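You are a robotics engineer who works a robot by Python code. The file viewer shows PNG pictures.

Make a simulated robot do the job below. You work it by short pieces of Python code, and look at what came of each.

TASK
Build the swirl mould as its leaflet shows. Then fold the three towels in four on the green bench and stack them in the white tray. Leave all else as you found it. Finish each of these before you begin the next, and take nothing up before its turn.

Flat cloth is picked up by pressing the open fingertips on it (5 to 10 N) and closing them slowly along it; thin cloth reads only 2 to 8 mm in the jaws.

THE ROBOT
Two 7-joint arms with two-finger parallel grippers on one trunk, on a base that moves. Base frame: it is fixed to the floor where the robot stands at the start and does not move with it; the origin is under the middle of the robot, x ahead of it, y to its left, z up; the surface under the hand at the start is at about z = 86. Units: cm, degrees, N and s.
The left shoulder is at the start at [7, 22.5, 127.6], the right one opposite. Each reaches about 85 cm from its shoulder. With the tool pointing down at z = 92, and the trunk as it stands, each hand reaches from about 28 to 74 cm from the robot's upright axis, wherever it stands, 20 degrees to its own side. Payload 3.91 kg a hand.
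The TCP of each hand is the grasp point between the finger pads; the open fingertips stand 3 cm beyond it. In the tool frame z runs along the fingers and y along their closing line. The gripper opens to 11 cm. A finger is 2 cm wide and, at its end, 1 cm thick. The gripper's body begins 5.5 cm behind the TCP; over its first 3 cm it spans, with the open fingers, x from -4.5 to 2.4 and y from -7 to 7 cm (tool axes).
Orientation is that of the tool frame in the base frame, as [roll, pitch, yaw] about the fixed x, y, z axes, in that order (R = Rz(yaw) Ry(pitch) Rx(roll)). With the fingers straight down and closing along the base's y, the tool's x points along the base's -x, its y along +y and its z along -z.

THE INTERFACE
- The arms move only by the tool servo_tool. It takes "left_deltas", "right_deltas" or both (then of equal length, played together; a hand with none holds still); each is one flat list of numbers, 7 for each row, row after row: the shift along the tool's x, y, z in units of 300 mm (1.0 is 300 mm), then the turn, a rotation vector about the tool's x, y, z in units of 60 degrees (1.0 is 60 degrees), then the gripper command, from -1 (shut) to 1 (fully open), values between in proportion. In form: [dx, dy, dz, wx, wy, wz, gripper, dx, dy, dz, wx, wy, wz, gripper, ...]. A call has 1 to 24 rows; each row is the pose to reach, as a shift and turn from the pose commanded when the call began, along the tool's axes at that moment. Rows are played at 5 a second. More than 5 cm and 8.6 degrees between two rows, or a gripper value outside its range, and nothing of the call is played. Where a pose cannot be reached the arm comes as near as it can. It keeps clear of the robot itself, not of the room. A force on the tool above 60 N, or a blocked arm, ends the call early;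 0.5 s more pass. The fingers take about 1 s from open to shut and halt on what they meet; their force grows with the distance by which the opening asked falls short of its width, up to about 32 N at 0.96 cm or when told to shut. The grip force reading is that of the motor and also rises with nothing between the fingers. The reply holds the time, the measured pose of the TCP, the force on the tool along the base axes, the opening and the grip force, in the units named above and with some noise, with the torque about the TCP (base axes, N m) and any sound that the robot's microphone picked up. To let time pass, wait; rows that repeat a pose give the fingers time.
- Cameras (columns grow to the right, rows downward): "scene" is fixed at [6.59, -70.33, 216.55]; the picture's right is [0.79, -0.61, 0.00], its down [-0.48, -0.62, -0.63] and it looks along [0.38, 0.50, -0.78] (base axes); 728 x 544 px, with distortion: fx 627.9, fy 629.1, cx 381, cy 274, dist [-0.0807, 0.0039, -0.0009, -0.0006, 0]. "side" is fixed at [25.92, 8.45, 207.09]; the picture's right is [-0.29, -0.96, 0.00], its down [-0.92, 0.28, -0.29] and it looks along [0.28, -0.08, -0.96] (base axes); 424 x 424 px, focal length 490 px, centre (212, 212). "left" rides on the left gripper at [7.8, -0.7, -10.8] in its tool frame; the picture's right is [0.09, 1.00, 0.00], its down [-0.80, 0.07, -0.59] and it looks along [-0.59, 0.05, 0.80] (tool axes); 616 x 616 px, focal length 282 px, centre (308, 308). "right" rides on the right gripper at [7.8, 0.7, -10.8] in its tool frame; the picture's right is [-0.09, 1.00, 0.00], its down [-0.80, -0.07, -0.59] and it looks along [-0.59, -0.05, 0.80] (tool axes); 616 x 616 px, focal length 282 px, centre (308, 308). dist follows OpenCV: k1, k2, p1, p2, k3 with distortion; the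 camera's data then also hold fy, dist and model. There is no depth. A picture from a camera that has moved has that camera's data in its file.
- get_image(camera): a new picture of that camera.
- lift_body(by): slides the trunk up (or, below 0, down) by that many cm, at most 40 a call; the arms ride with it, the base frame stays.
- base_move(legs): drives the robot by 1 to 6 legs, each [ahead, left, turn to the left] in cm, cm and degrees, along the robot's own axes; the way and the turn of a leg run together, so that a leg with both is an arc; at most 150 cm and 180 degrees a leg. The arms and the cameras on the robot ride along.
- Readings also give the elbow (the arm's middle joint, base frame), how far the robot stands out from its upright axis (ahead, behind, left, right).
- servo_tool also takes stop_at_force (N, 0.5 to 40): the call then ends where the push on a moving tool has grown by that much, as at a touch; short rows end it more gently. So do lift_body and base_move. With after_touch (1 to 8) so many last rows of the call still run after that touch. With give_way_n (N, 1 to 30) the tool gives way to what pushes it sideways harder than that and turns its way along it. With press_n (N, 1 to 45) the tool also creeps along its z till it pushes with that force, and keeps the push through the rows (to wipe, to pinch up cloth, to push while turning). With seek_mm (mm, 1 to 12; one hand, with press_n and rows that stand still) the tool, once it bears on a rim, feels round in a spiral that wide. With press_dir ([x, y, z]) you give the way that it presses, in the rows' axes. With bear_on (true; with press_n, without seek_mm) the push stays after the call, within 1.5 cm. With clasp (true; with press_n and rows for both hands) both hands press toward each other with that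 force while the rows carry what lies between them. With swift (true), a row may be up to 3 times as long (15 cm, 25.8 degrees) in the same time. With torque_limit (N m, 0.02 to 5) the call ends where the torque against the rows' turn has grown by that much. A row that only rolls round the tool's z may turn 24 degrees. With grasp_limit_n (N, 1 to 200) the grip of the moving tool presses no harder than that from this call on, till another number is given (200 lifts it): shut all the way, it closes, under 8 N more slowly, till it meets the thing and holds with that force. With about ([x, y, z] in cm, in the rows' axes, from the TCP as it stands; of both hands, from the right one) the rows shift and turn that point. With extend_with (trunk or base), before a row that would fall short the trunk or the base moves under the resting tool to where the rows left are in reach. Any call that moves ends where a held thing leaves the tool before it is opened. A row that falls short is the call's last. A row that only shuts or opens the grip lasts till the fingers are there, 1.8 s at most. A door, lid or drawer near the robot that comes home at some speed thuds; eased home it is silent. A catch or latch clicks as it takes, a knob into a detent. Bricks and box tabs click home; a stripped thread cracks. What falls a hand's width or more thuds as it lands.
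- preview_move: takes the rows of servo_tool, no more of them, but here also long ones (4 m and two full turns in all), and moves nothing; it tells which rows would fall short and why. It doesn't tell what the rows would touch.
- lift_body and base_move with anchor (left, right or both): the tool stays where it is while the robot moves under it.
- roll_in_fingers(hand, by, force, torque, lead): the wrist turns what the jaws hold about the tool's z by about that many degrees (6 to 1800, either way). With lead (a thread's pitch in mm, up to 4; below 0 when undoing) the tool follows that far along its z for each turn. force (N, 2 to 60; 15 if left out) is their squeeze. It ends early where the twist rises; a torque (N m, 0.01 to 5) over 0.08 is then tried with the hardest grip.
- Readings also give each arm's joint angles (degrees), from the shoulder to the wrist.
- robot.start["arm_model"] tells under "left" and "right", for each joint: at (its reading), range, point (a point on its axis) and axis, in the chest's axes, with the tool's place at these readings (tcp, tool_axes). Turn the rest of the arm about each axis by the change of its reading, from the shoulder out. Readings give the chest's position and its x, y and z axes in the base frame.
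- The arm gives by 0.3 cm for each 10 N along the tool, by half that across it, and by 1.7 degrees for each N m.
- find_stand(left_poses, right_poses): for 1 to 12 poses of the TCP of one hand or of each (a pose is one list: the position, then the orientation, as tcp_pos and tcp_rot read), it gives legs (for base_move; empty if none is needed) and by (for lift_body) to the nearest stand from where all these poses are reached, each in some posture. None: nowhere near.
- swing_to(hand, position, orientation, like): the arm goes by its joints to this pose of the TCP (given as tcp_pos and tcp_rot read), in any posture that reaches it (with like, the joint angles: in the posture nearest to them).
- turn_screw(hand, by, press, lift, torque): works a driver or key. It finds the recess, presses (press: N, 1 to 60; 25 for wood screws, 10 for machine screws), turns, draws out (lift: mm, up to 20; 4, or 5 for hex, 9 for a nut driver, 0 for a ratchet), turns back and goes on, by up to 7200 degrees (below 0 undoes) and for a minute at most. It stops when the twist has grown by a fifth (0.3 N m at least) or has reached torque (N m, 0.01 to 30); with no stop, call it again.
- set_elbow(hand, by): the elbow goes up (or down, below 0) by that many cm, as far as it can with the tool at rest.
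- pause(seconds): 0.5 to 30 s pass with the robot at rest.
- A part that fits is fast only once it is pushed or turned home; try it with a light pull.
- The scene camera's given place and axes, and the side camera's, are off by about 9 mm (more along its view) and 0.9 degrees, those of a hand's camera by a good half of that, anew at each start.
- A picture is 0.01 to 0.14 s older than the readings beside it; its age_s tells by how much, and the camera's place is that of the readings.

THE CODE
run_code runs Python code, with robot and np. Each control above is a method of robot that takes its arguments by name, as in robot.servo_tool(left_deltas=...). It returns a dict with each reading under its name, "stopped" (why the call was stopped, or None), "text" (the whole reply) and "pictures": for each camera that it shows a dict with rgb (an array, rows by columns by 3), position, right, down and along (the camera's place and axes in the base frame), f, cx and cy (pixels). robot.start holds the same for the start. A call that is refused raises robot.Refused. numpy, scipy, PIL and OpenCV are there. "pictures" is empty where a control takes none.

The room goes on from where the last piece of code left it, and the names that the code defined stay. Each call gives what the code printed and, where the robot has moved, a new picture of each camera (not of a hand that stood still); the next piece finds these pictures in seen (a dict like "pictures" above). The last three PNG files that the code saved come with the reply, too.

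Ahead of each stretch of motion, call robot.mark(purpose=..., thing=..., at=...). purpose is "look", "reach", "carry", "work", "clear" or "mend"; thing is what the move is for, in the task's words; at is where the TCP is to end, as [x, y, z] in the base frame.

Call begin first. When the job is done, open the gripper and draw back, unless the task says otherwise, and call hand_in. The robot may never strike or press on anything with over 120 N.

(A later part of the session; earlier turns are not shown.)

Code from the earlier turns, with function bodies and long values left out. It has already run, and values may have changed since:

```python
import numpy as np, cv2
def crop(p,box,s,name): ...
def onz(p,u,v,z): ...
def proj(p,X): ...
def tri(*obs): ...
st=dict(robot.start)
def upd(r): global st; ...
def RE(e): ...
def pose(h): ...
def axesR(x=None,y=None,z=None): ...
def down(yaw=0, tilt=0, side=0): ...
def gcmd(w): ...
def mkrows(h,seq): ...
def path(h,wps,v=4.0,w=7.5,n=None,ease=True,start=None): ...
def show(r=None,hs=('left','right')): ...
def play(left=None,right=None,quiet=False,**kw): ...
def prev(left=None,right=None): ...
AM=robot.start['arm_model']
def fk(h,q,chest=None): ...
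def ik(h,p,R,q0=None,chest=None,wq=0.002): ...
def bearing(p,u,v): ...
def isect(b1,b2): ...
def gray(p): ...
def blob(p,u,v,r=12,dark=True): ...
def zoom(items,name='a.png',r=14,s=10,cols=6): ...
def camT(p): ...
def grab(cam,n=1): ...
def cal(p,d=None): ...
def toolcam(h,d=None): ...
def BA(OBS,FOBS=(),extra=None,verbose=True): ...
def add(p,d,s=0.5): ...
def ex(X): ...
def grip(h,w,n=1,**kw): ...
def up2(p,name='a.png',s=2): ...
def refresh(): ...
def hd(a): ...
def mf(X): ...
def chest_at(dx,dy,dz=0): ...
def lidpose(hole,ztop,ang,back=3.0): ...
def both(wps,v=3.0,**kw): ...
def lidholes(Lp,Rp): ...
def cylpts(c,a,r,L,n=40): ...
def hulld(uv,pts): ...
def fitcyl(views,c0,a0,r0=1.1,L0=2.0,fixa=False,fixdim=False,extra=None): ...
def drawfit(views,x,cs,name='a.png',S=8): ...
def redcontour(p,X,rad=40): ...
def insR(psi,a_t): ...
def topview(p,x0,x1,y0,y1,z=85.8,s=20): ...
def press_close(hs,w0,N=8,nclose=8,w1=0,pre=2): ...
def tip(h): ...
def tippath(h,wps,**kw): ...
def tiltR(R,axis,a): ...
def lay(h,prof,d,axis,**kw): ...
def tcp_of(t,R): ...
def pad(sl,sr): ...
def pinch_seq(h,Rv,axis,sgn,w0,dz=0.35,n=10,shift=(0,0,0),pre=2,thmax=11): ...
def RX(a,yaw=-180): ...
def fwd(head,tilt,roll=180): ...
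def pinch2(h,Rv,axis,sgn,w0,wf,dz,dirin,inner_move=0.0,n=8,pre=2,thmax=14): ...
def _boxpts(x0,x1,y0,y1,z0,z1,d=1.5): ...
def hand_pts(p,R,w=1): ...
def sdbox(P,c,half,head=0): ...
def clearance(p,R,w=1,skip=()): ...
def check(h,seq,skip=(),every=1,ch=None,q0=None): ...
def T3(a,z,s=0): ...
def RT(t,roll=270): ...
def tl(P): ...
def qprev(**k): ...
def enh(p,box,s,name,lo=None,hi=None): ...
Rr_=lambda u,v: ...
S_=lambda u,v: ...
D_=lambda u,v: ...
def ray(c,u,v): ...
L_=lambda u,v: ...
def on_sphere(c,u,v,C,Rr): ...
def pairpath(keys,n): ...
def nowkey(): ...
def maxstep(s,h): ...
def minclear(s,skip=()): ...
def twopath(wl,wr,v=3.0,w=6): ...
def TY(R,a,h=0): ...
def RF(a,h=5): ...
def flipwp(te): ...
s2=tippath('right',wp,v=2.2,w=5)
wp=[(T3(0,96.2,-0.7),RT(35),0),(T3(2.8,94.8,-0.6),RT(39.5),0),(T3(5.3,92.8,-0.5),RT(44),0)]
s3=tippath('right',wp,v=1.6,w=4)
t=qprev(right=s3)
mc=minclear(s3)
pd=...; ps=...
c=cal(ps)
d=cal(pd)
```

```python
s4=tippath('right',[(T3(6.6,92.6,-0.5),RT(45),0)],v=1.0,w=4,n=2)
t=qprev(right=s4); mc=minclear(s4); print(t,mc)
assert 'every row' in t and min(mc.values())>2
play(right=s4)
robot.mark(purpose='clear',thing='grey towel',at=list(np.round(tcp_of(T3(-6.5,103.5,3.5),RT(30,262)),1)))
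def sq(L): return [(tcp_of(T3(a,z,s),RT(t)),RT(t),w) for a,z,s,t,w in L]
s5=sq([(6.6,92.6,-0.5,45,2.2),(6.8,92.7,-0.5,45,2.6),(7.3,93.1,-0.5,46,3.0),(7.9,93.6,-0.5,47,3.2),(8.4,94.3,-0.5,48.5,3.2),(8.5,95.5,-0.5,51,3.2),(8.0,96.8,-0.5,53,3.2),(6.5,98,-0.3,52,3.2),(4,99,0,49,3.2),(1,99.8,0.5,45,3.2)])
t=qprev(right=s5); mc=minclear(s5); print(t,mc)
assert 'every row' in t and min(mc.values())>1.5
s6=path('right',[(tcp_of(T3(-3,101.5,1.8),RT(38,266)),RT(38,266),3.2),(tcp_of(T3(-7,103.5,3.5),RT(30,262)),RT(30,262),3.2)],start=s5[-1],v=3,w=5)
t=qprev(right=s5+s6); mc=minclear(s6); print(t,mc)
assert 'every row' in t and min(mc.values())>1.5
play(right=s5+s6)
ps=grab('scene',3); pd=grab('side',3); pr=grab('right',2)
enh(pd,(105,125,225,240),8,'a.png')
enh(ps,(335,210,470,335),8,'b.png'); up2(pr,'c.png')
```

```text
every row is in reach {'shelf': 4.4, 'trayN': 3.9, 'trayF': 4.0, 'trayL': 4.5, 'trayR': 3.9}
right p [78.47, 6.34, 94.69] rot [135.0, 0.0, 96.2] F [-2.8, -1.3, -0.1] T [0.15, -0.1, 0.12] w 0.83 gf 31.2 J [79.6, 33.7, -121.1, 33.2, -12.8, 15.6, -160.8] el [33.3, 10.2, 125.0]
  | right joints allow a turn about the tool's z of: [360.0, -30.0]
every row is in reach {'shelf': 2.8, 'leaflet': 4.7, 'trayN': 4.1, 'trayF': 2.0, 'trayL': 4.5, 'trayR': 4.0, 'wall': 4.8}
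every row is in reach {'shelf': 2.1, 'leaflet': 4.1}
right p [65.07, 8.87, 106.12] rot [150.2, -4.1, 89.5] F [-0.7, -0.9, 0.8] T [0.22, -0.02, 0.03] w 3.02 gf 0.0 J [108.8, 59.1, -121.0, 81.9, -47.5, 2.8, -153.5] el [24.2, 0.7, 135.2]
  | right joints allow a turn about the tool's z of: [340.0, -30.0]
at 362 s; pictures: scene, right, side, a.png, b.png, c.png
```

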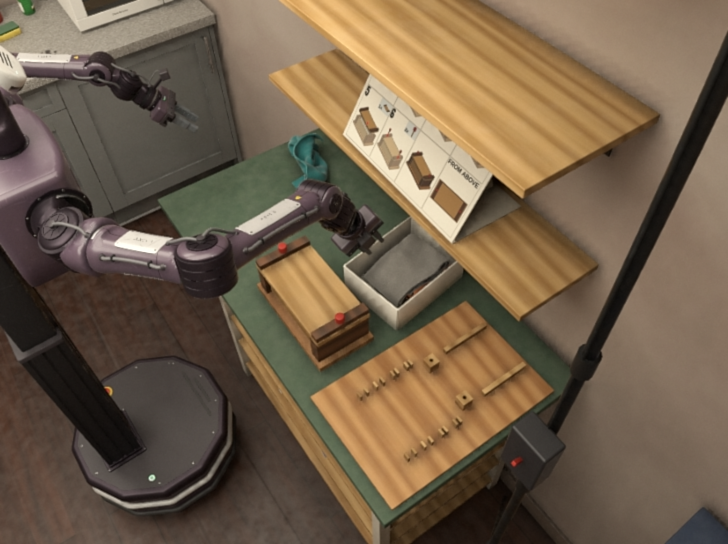

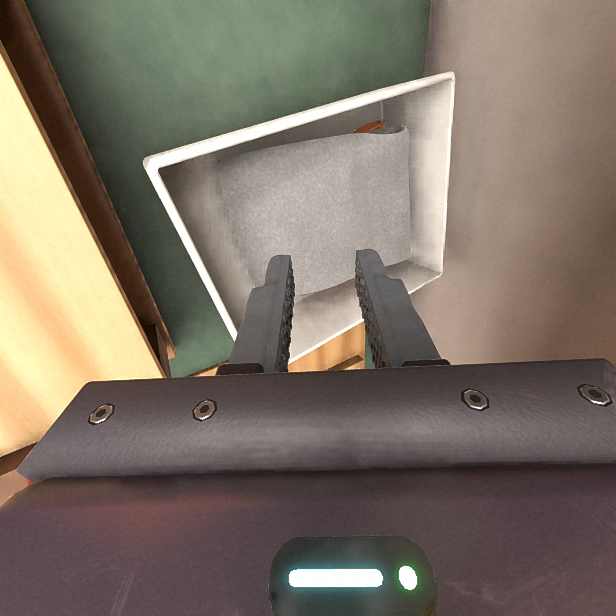

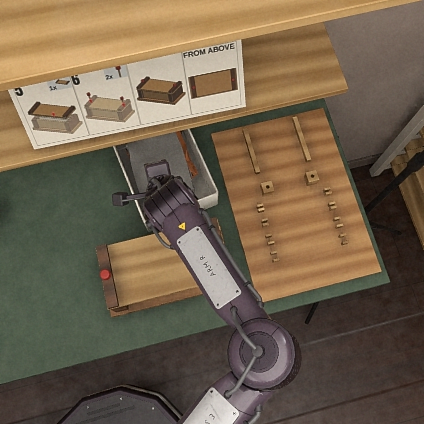

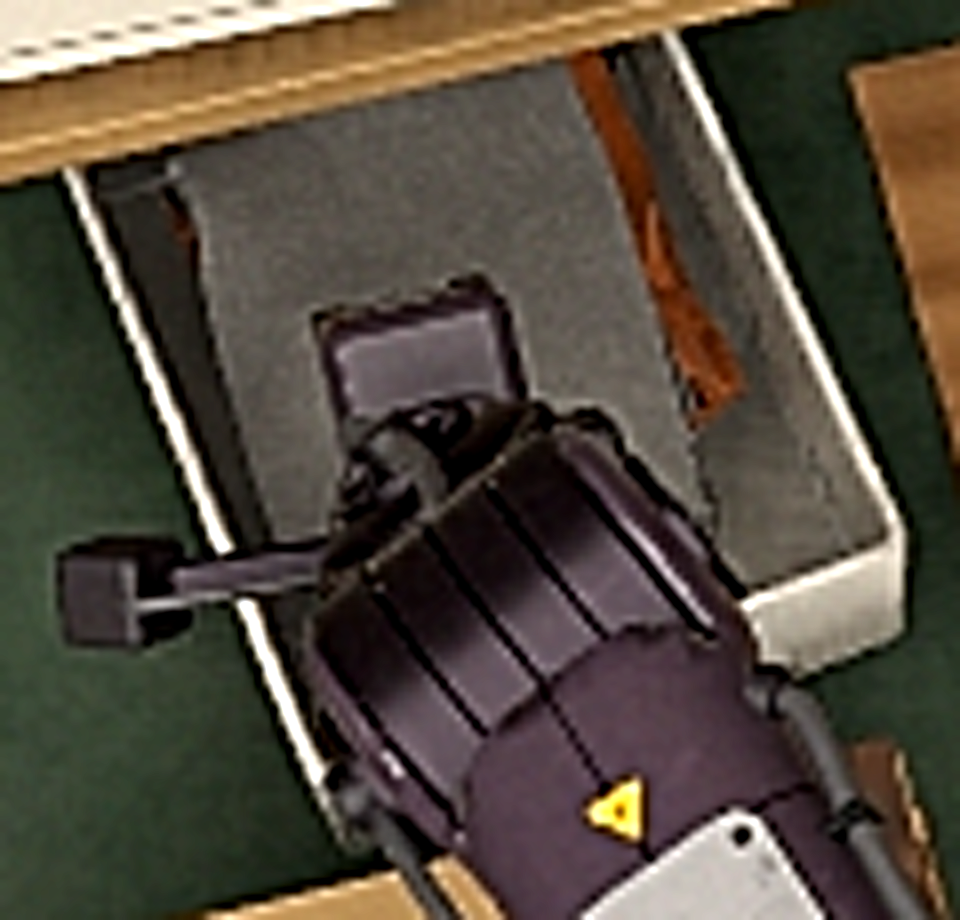

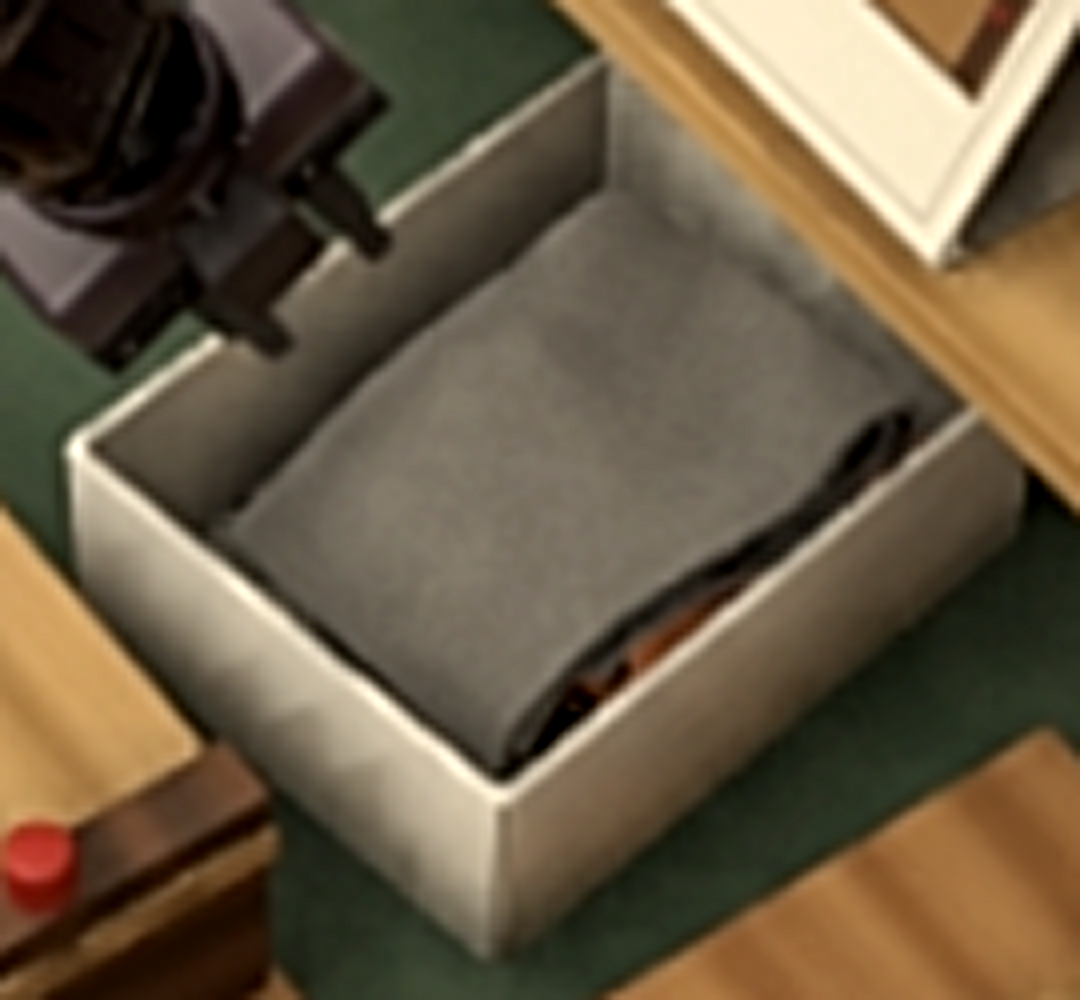

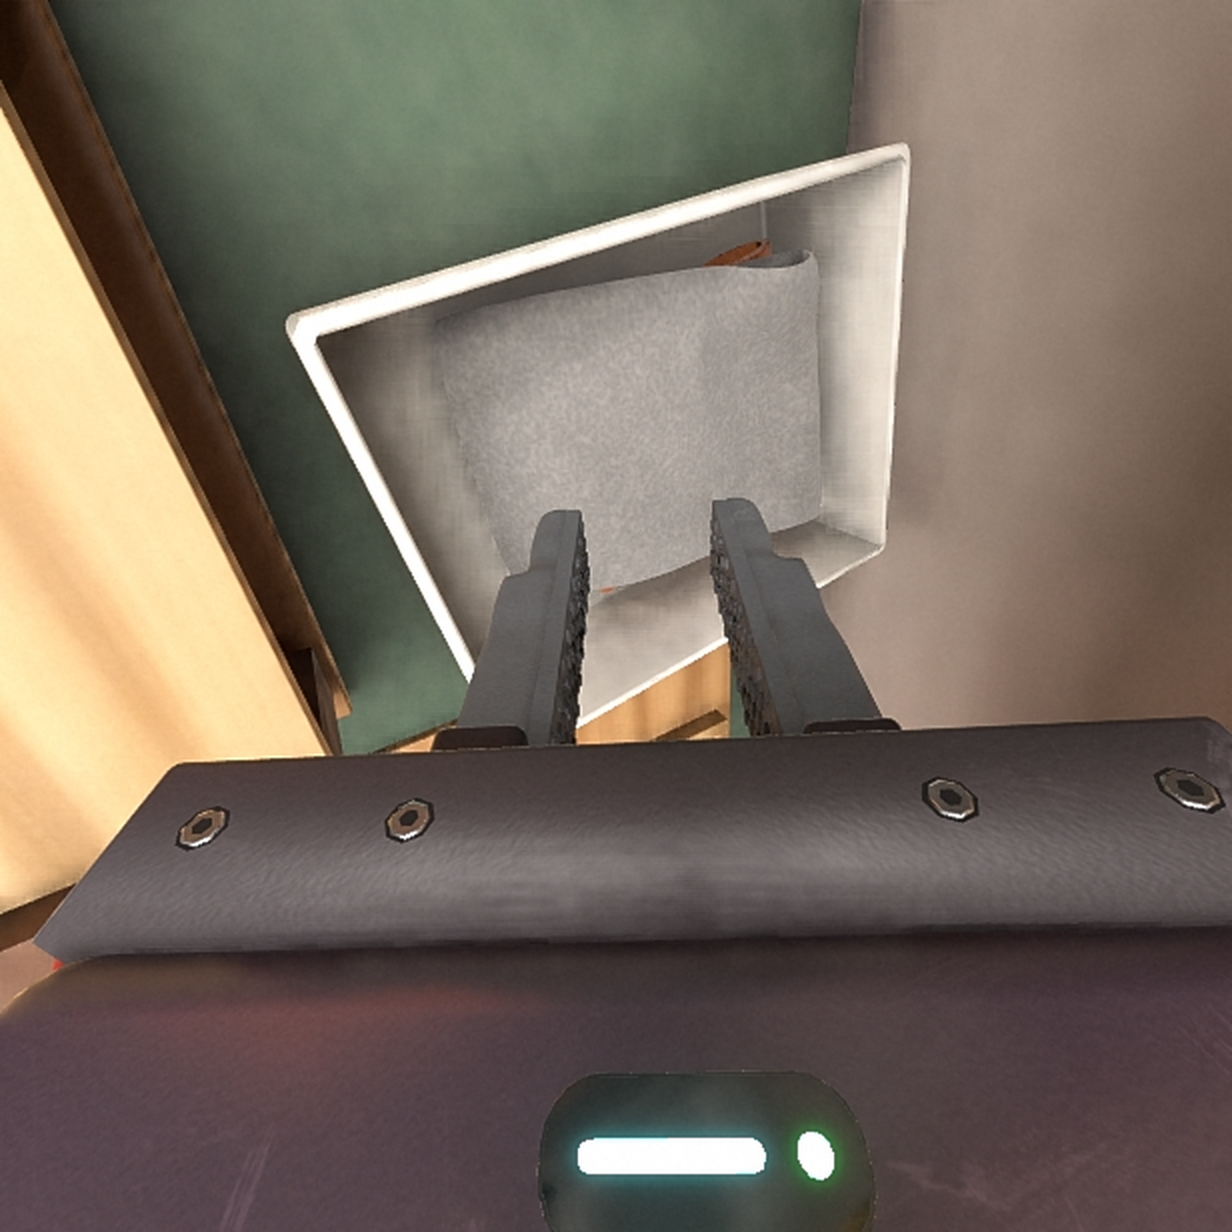

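```python
c=cal(ps); d=cal(pd); h=cal(pr)
print('far-left',tl(tri((c,335+620/8,210+187/8),(d,105+175/8,125+168/8),(h,808/2,253/2))[0]),tri((c,335+620/8,210+187/8),(d,105+175/8,125+168/8),(h,808/2,253/2))[1])
X,e=tri((c,335+915/8,210+405/8),(h,820/2,518/2)); print('far-right',tl(X),e)
X,e=tri((c,335+222/8,210+525/8),(h,435/2,322/2)); print('near-left',tl(X),e)
pl=grab('left',3); up2(pl,'a.png')
enh(ps,(275,120,345,200),12,'b.png')
print(st['left_joint angles'],st['right_joint angles'])
```

```text
far-left [ 9.6  6.6 92.3] [0.24, 0.17, 0.11]
far-right [ 9.5 -6.8 92.7] [0.01, 0.01]
near-left [-7.   8.1 87.6] [0.16, 0.16]
[109.1, 89.3, -121.7, 120.4, -33.7, -6.2, -92.4] [108.8, 59.1, -121.0, 81.9, -47.5, 2.8, -153.5]
at 362 s; pictures: a.png, b.png
```

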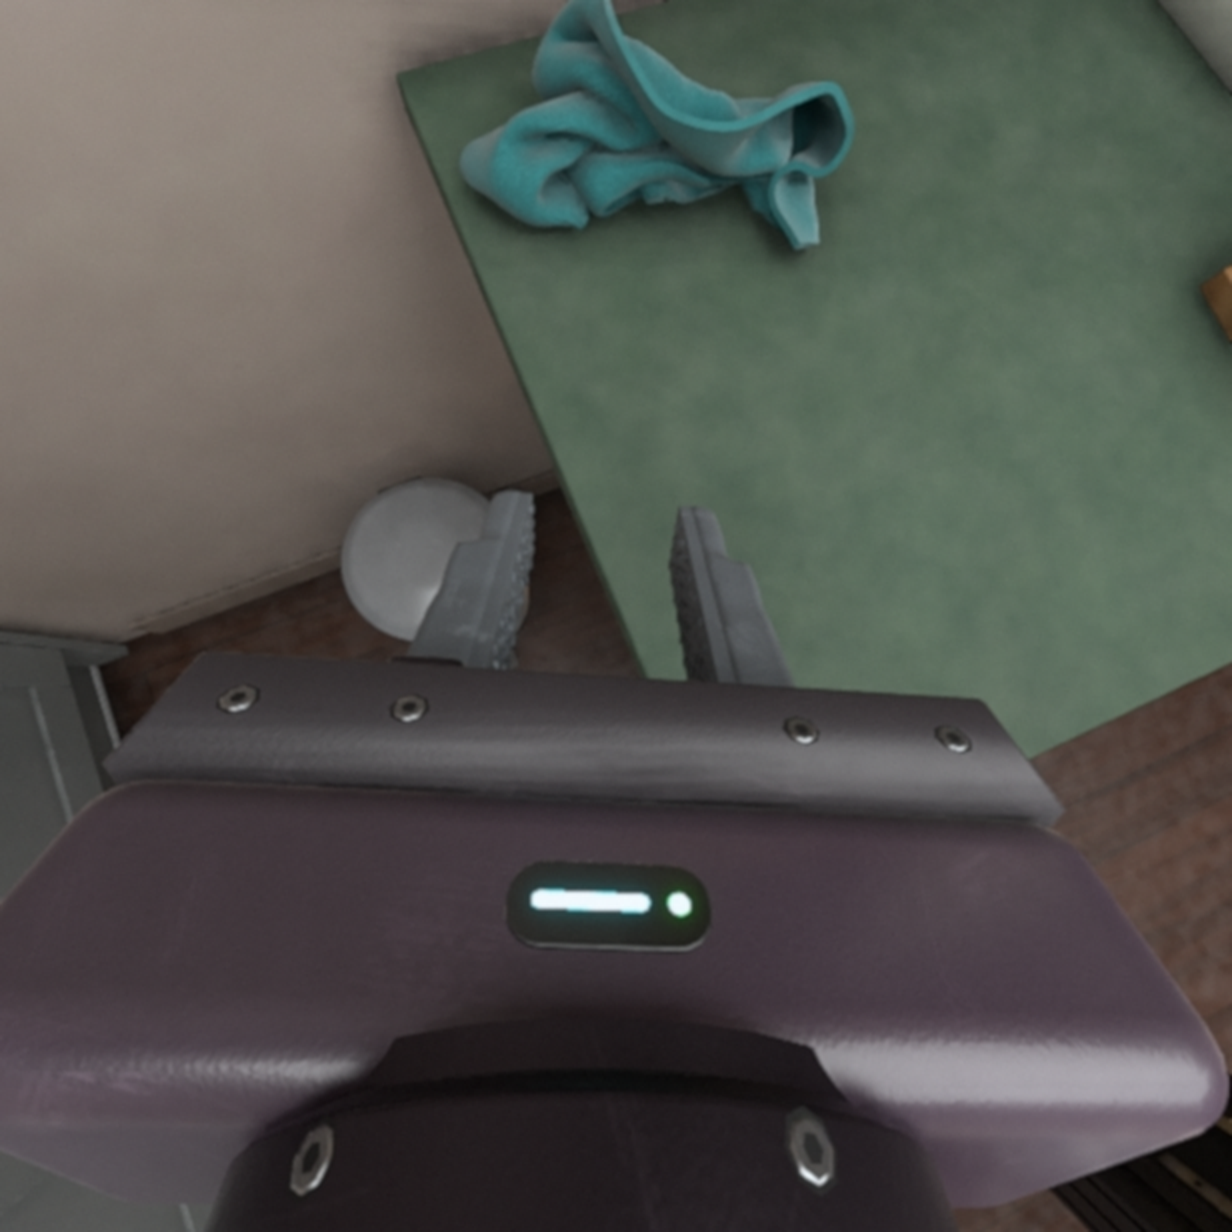

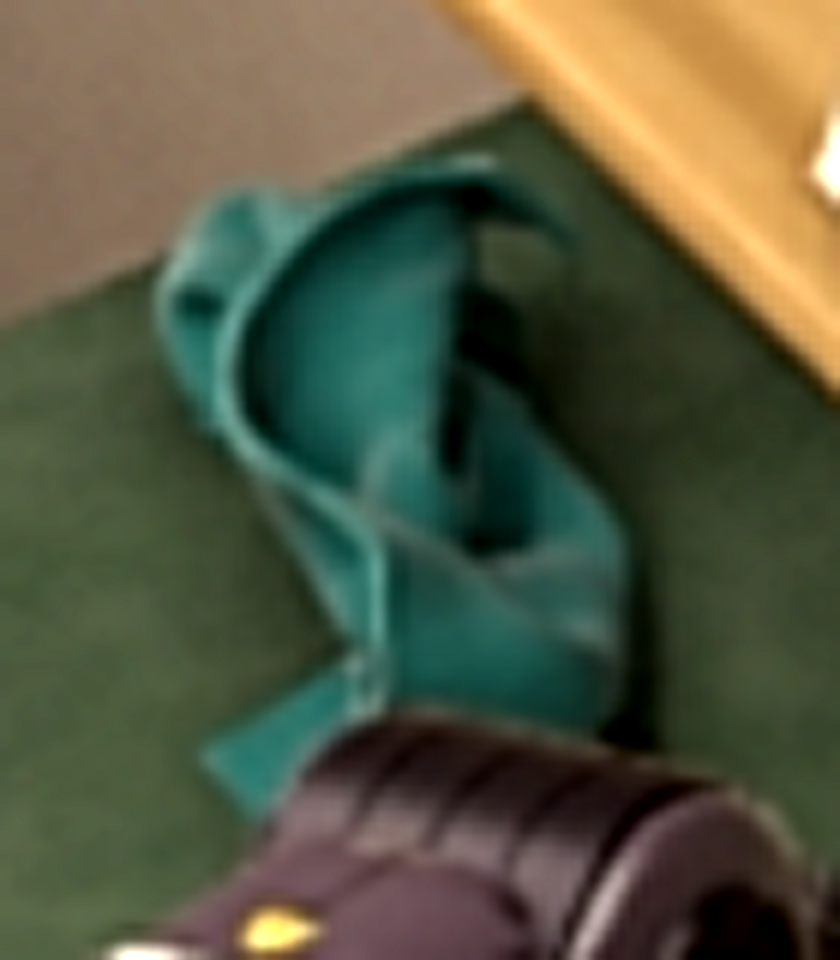

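```python
pl=grab('left',8)
enh(pl,(220,0,440,140),6,'a.png')
enh(pl,(350,30,440,135),11,'b.png')
l=cal(pl)
print(l['position'])
for nm,(u,v) in dict(tip1=(800,248),tip2=(820,240),curl=(790,172),loop=(835,88),loopB=(845,140)).items():
    print(nm,[onz(l,u/2,v/2,z).round(1) for z in (86.5,88,90,92,94)])
```

```text
[ 50.12  79.48 119.45]
tip1 [array([70.9, 53.7, 86.5]), array([69.9, 54.9, 88. ]), array([68.7, 56.4, 90. ]), array([67.4, 58. , 92. ]), array([66.2, 59.6, 94. ])]
tip2 [array([70.9, 52.1, 86.5]), array([70. , 53.4, 88. ]), array([68.7, 55. , 90. ]), array([67.5, 56.7, 92. ]), array([66.2, 58.3, 94. ])]
curl [array([76.3, 51.7, 86.5]), array([75.1, 52.9, 88. ]), array([73.5, 54.6, 90. ]), array([71.9, 56.3, 92. ]), array([70.3, 58. , 94. ])]
loop [array([81.2, 45.5, 86.5]), array([79.7, 47.1, 88. ]), array([77.9, 49.1, 90. ]), array([76. , 51.2, 92. ]), array([74.1, 53.3, 94. ])]
loopB [array([77.2, 46.8, 86.5]), array([75.9, 48.3, 88. ]), array([74.3, 50.3, 90. ]), array([72.7, 52.3, 92. ]), array([71. , 54.3, 94. ])]
at 362 s; pictures: a.png, b.png
```

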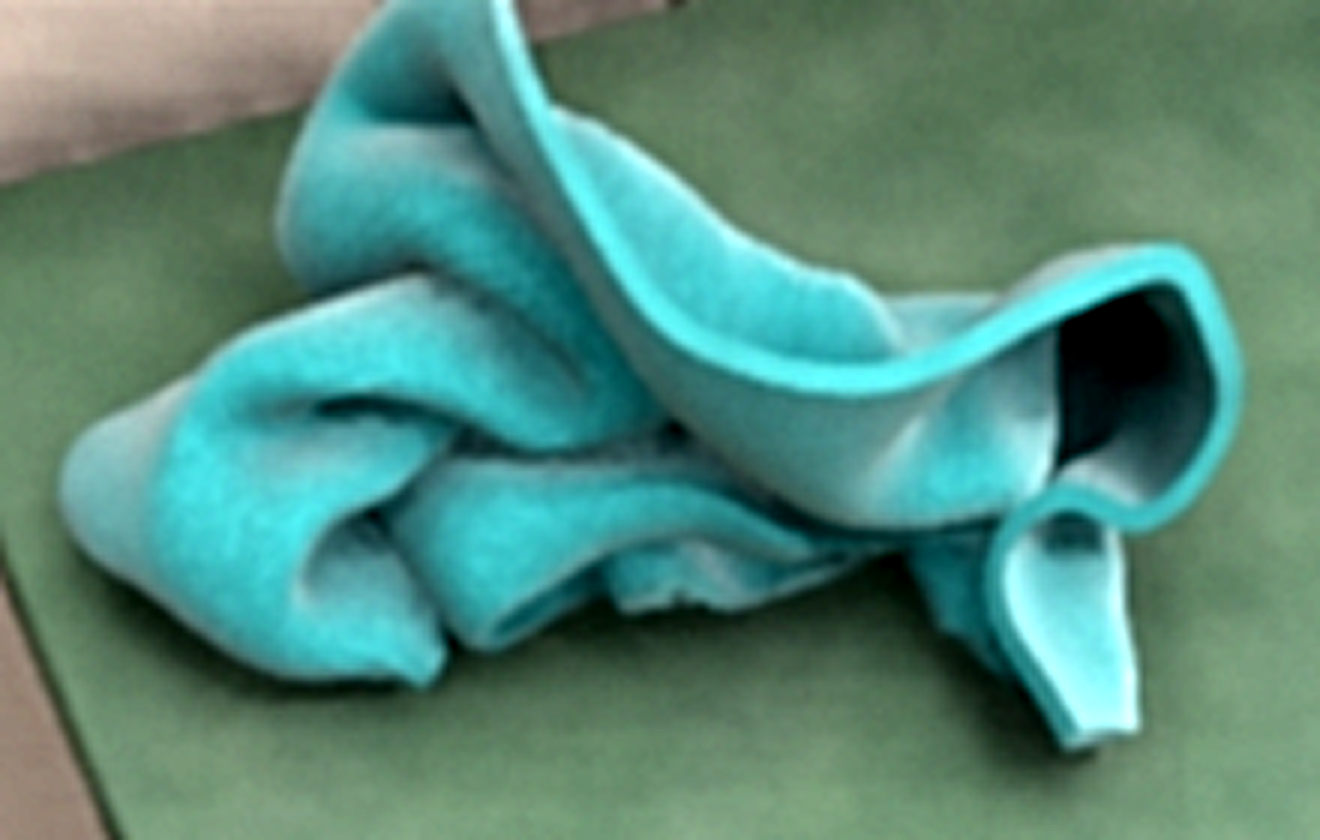

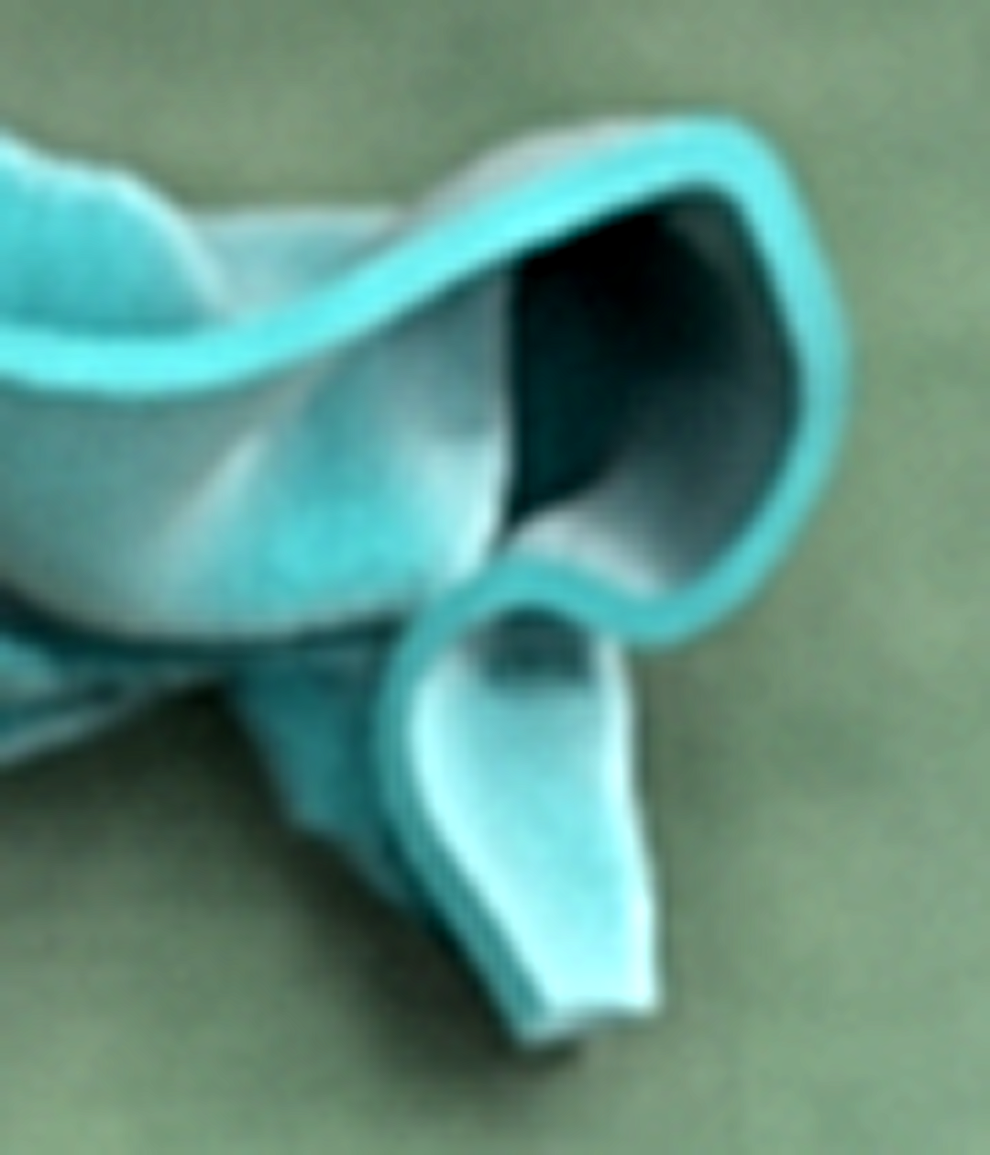

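```python
c=cal(ps); l=cal(pl)
def Lb(u,v): return (l,350+u/11,30+v/11)
def La(u,v): return (l,220+u/6,v/6)
def Sb(u,v): return (c,275+u/12,120+v/12)
print('corner',tri(Lb(535,1035),Sb(205,757)))
print('corner',tri(Lb(655,1010),(c,296.3,188.8)))
print('curl',tri(Lb(520,570),Sb(365,655)))
print('hem loop',tri(Lb(715,140),Sb(385,540)))
print('hem mid',tri(La(800,375),Sb(228,385)))
for v in (700,800,900):
    print(v,[ (proj(c,onz(*Lb(400 if v<850 else 455,v),z)).round(1)-[275,120])*12 for z in (89,90,91,92)])
```

```text
corner (array([70.25, 54.75, 87.65]), [0.02, 0.02])
corner (array([70.37, 52.66, 86.91]), [0.07, 0.07])
curl (array([74.44, 53.62, 89.47]), [0.06, 0.06])
hem loop (array([74.95, 52.86, 93.46]), [0.08, 0.08])
hem mid (array([75.24, 60.39, 93.21]), [0.03, 0.03])
700 [array([303.6, 645.6]), array([255.6, 612. ]), array([208.8, 577.2]), array([159.6, 542.4])]
800 [array([252. , 652.8]), array([206.4, 618. ]), array([159.6, 583.2]), array([112.8, 549.6])]
900 [array([206.4, 675.6]), array([162. , 640.8]), array([116.4, 606. ]), array([ 70.8, 570. ])]
at 362 s; pictures: none, as the robot has not moved
```

```python
for nm,(u,v) in dict(a=(400,900),b=(300,820),c=(230,680),foldm=(645,880),foldf=(628,680)).items():
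    print(nm,onz(*Lb(u,v),86.5).round(1),onz(*Lb(u,v),87.0).round(1))
Rg=fwd(-8,24,180)
wp=[((62.5,16,104),fwd(5,29,245),3.5),((61,32,101),fwd(0,26,213),4.5),((64.5,47,96.5),fwd(-6,24,187),5.5),((68.6,53.9,92.3),Rg,5.5)]
s1=tippath('right',wp,v=4,w=7.5)
print(len(s1),maxstep(s1,'right'),qprev(right=s1),minclear(s1))
q=check('right',s1,every=2)
print(clearance(tcp_of((71.5,53.7,86.3),Rg),Rg,5.5))
```

```text
a [73.2 54.6 86.5] [72.8 55.  87. ]
b [74.6 55.3 86.5] [74.2 55.7 87. ]
c [76.7 55.2 86.5] [76.3 55.6 87. ]
foldm [72.3 51.6 86.5] [72. 52. 87.]
foldf [74.9 50.5 86.5] [74.5 50.9 87. ]
16 [3.8 7.1] every row is in reach {'shelf': 3.7, 'mould': 3.5}
0 [ 65.5  10.5 103.7] [('shelf', np.float64(3.7)), ('leaflet', np.float64(5.6))] q [ 109.   59. -120.   84.  -49.    1. -148.] err 0.0 el [ 24.   1. 135.]
2 [ 62.5  15.9 104. ] [('mould', np.float64(5.0)), ('shelf', np.float64(5.9))] q [ 109.   60. -117.   95.  -53.   -6. -126.] err 0.0 el [ 24.   1. 135.]
4 [ 61.6  21.8 103.4] [('mould', np.float64(4.1)), ('peg1', np.float64(6.6))] q [ 106.   53. -114.   99.  -57.  -11. -102.] err 0.0 el [ 27.   3. 135.]
6 [ 61.1  28.1 101.9] [('mould', np.float64(3.7)), ('peg1', np.float64(6.6))] q [ 102.   44. -110.   98.  -60.  -14.  -79.] err 0.0 el [ 30.   6. 135.]
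8 [ 61.2  34.6 100.4] [('shelf', np.float64(5.9)), ('mould', np.float64(6.4))] q [  98.   33. -107.   94.  -64.  -17.  -58.] err 0.0 el [ 34.  11. 134.]
10 [62.7 41.5 98.5] [('shelf', np.float64(5.0)), ('mould', np.float64(9.5))] q [  93.   19. -104.   81.  -67.  -18.  -42.] err 0.0 el [ 37.  18. 132.]
12 [64.9 48.  96. ] [('shelf', np.float64(4.3)), ('bench', np.float64(9.5))] q [  88.    4. -102.   61.  -67.  -18.  -33.] err 0.0 el [ 38.  26. 129.]
14 [67.9 53.  93. ] [('shelf', np.float64(5.9)), ('bench', np.float64(6.5))] q [  82.  -14. -104.   31.  -63.  -13.  -37.] err 0.0 el [ 36.  35. 126.]
15 [68.6 53.9 92.3] [('bench', np.float64(5.9)), ('shelf', np.float64(6.6))] q [  80.  -21. -106.   18.  -62.  -10.  -41.] err 0.0 el [ 35.  38. 126.]
{'shelf': np.float64(6.900051338189449), 'leaflet': np.float64(22.729598165561104), 'upshelf': np.float64(36.08548912405415), 'mould': np.float64(20.96029352279441), 'trayN': np.float64(33.12896064240389), 'trayF': np.float64(33.21635953871796), 'trayL': np.float64(31.064309559936692), 'trayR': np.float64(49.76421857261383), 'wall': np.float64(14.457430923579537), 'bench': np.float64(-0.10673664307579145), 'peg1': np.float64(22.90648709916636), 'peg2': np.float64(48.09911380997555)}
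at 362 s; pictures: scene, side
```

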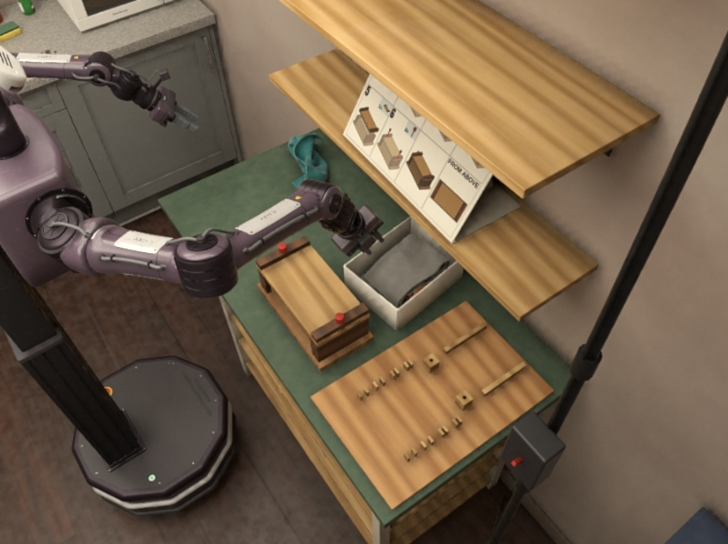

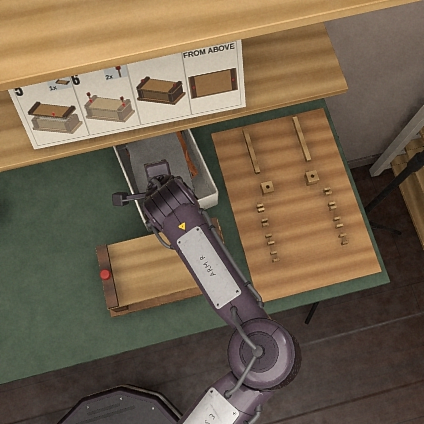

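```python
print(st['chest position'],st['trunk travel left (down, up)'],st['robot x, y, heading'],st['stands out'])
for head in (-8,0,8,15):
  for t in (24,30):
    for dz in (0,-8):
        R=fwd(head,t,172-head)
        qq,err,pts=ik('right',tcp_of((71.5,53.7,86.2),R),R,q,chest_at(0,0,dz))
        print(head,t,dz,qq.round(),err)
print(AM['right']['range'])
```

```text
[1.69, 48.16, 130.72] [-80.2, 13.8] [1.2, 47.91, -0.4] [68.0, 26.0, 59.0, 54.0]
-8 24 0 [  60.  -22.  -36.   12.   -7.  -54. -127.] 0.43
-8 24 -8 [ 76. -22. -56.   6. -46. -47. -85.] 0.01
-8 30 0 [ 65. -22. -61.   8. -26. -44. -94.] 0.02
-8 30 -8 [  80.  -22. -104.   16.  -58.  -15.  -44.] 0.0
0 24 0 [  64.  -22.  -37.    7.  -14.  -49. -120.] 0.04
0 24 -8 [ 78. -22. -68.   5. -53. -34. -74.] 0.01
0 30 0 [ 68. -22. -78.   6. -38. -29. -74.] 0.01
0 30 -8 [  82.  -14. -105.   30.  -56.  -14.  -38.] 0.0
8 24 0 [  65.  -20.  -43.    6.  -25.  -44. -108.] 0.02
8 24 -8 [ 80. -22. -89.   7. -58. -13. -58.] 0.02
8 30 0 [  72.  -19. -108.   14.  -44.   -8.  -45.] 0.0
8 30 -8 [  82.   -9. -103.   36.  -53.  -14.  -38.] 0.0
15 24 0 [  76.  -22. -146.   16.  -35.   23.  -13.] 0.49
15 24 -8 [  82.  -16. -102.   19.  -57.   -2.  -45.] 0.0
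15 30 0 [  73.  -14. -107.   22.  -42.   -8.  -44.] 0.0
15 30 -8 [  82.   -5. -101.   40.  -51.  -12.  -38.] 0.0
[[-66.0, 170.0], [-23.0, 147.0], [-147.0, 147.0], [2.0, 144.0], [-84.0, 84.0], [-115.0, 115.0], [-172.0, 172.0]]
at 362 s; pictures: none, as the robot has not moved
```

```python
Rg=fwd(-12,22,180)
wl=[((61.5,63.5,99.5),fwd(-18,30,180),5),((68.6,54.2,92.4),Rg,5.5)]
sl=tippath('left',wl,v=3.5,w=6)
print(len(sl),maxstep(sl,'left'),qprev(left=sl),minclear(sl))
q=check('left',sl+[(tcp_of((71.5,53.7,86.3),Rg),Rg,5.5)],every=2)
Rw=fwd(70,55,190)
wr=[((60,14,108),fwd(25,30,240),3.5),((54,26,110),fwd(55,45,207),4),((51,36,108),Rw,4.5)]
sr=tippath('right',wr,v=3.5,w=6)
print(len(sr),maxstep(sr,'right'),qprev(right=sr),minclear(sr))
q=check('right',sr,every=2)
```

```text
11 [3.2 3.5] every row is in reach {'shelf': 4.4}
0 [ 54.7  75.4 103.6] [('bench', np.float64(16.9)), ('shelf', np.float64(21.4))] q [ 108.   84. -122.  119.  -34.   -9.  -87.] err 0.0 el [ 14. 100. 131.]
2 [ 57.5  70.1 102.2] [('shelf', np.float64(15.0)), ('bench', np.float64(15.5))] q [ 106.   66. -120.  114.  -38.  -14.  -71.] err 0.0 el [ 22.  97. 134.]
4 [ 60.5  65.1 100.2] [('shelf', np.float64(9.0)), ('bench', np.float64(13.7))] q [ 103.   48. -117.  104.  -45.  -14.  -57.] err 0.0 el [ 29.  92. 134.]
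6 [63.6 60.4 97.7] [('shelf', np.float64(5.6)), ('bench', np.float64(11.2))] q [  98.   33. -115.   90.  -49.  -11.  -50.] err 0.0 el [ 34.  86. 134.]
8 [66.8 56.3 94.4] [('shelf', np.float64(4.6)), ('bench', np.float64(8.0))] q [  93.   20. -114.   72.  -51.   -6.  -49.] err 0.0 el [ 37.  79. 131.]
10 [68.6 54.2 92.4] [('bench', np.float64(6.0)), ('shelf', np.float64(6.3))] q [  90.   11. -115.   60.  -51.   -2.  -50.] err 0.0 el [ 38.  75. 130.]
11 [71.5 53.7 86.3] [('bench', np.float64(-0.1)), ('shelf', np.float64(5.9))] q [  81.    0. -120.   37.  -45.    5.  -55.] err 0.0 el [ 38.  69. 125.]
12 [3.2 5.6] every row is in reach {'shelf': 3.6}
0 [ 65.3   9.8 104.5] [('shelf', np.float64(3.6)), ('leaflet', np.float64(5.4))] q [ 110.   60. -120.   84.  -49.    4. -152.] err 0.0 el [ 24.   0. 135.]
2 [ 60.7  13.2 107.6] [('shelf', np.float64(6.7)), ('mould', np.float64(8.0))] q [ 115.   68. -118.   95.  -55.    6. -147.] err 0.0 el [ 20.  -1. 135.]
4 [ 57.4  17.9 109.1] [('mould', np.float64(9.4)), ('shelf', np.float64(9.8))] q [ 115.   73. -115.  103.  -53.   12. -140.] err 0.0 el [ 18.  -2. 134.]
6 [ 54.9  23.6 109.9] [('peg1', np.float64(8.4)), ('mould', np.float64(10.1))] q [ 113.   77. -114.  110.  -46.   16. -133.] err 0.0 el [ 16.  -3. 133.]
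8 [ 52.7  29.6 109.7] [('peg1', np.float64(8.6)), ('mould', np.float64(10.3))] q [ 109.   76. -114.  114.  -37.   20. -126.] err 0.0 el [ 16.  -3. 133.]
10 [ 51.2  34.9 108.3] [('peg1', np.float64(9.7)), ('mould', np.float64(10.5))] q [ 103.   73. -114.  115.  -28.   21. -120.] err 0.0 el [ 18.  -2. 132.]
11 [ 51.  36. 108.] [('peg1', np.float64(9.2)), ('mould', np.float64(10.2))] q [ 102.   72. -114.  115.  -25.   21. -119.] err 0.0 el [ 19.  -2. 132.]
at 362 s; pictures: scene, side
```

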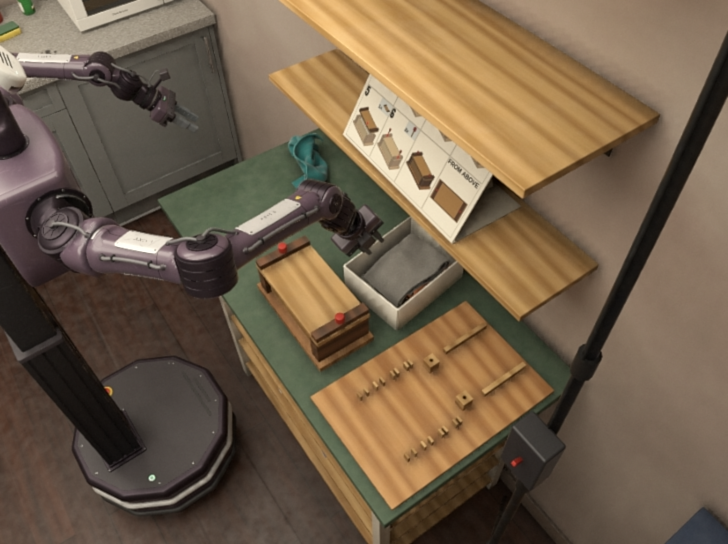

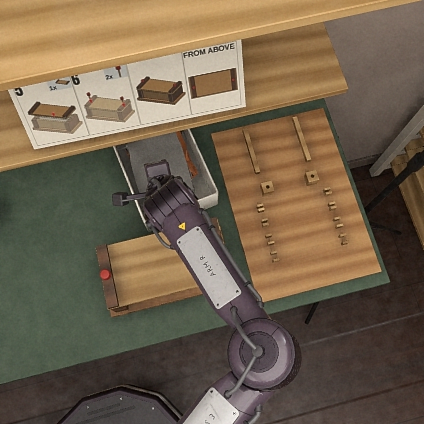

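```python
robot.mark(purpose='reach',thing='teal towel',at=list(np.round(tcp_of((71.5,53.7,86.3),Rg),1)))
wr=[((60,14,108),fwd(25,30,240),3.5),((54.5,24,110),fwd(55,45,207),4),((51.5,32,109.5),fwd(72,55,188),4.5)]
sr=tippath('right',wr,v=3.5,w=6)
sl,sr=pad(sl,sr)
t=qprev(left=sl,right=sr); print(t,minclear(sr))
assert 'every row' in t
play(left=sl,right=sr)
pl2=grab('left',6); pr=grab('right',3); ps=grab('scene',3)
enh(pl2,(180,60,440,320),4,'a.png'); up2(pr,'b.png')
```

```text
every row is in reach {'shelf': 3.6}
left p [67.41, 54.48, 95.19] rot [-179.9, -22.1, -12.2] F [0.8, -0.4, 0.3] T [0.04, 0.15, 0.22] w 5.42 gf 0.1 J [90.1, 13.1, -114.0, 62.5, -51.5, -3.7, -49.2] el [38.0, 75.4, 130.0]
right p [50.72, 29.5, 111.18] rot [169.0, -54.1, 85.6] F [-2.3, -2.0, 0.3] T [0.21, -0.27, -0.35] w 4.3 gf 0.1 J [103.9, 76.1, -112.6, 112.6, -31.6, 28.8, -121.6] el [16.8, -3.1, 132.2]
  | left joints allow a turn about the tool's z of: [140.0, -360.0]
  | right joints allow a turn about the tool's z of: [290.0, -50.0]
at 365 s; pictures: scene, right, left, side, a.png, b.png
```

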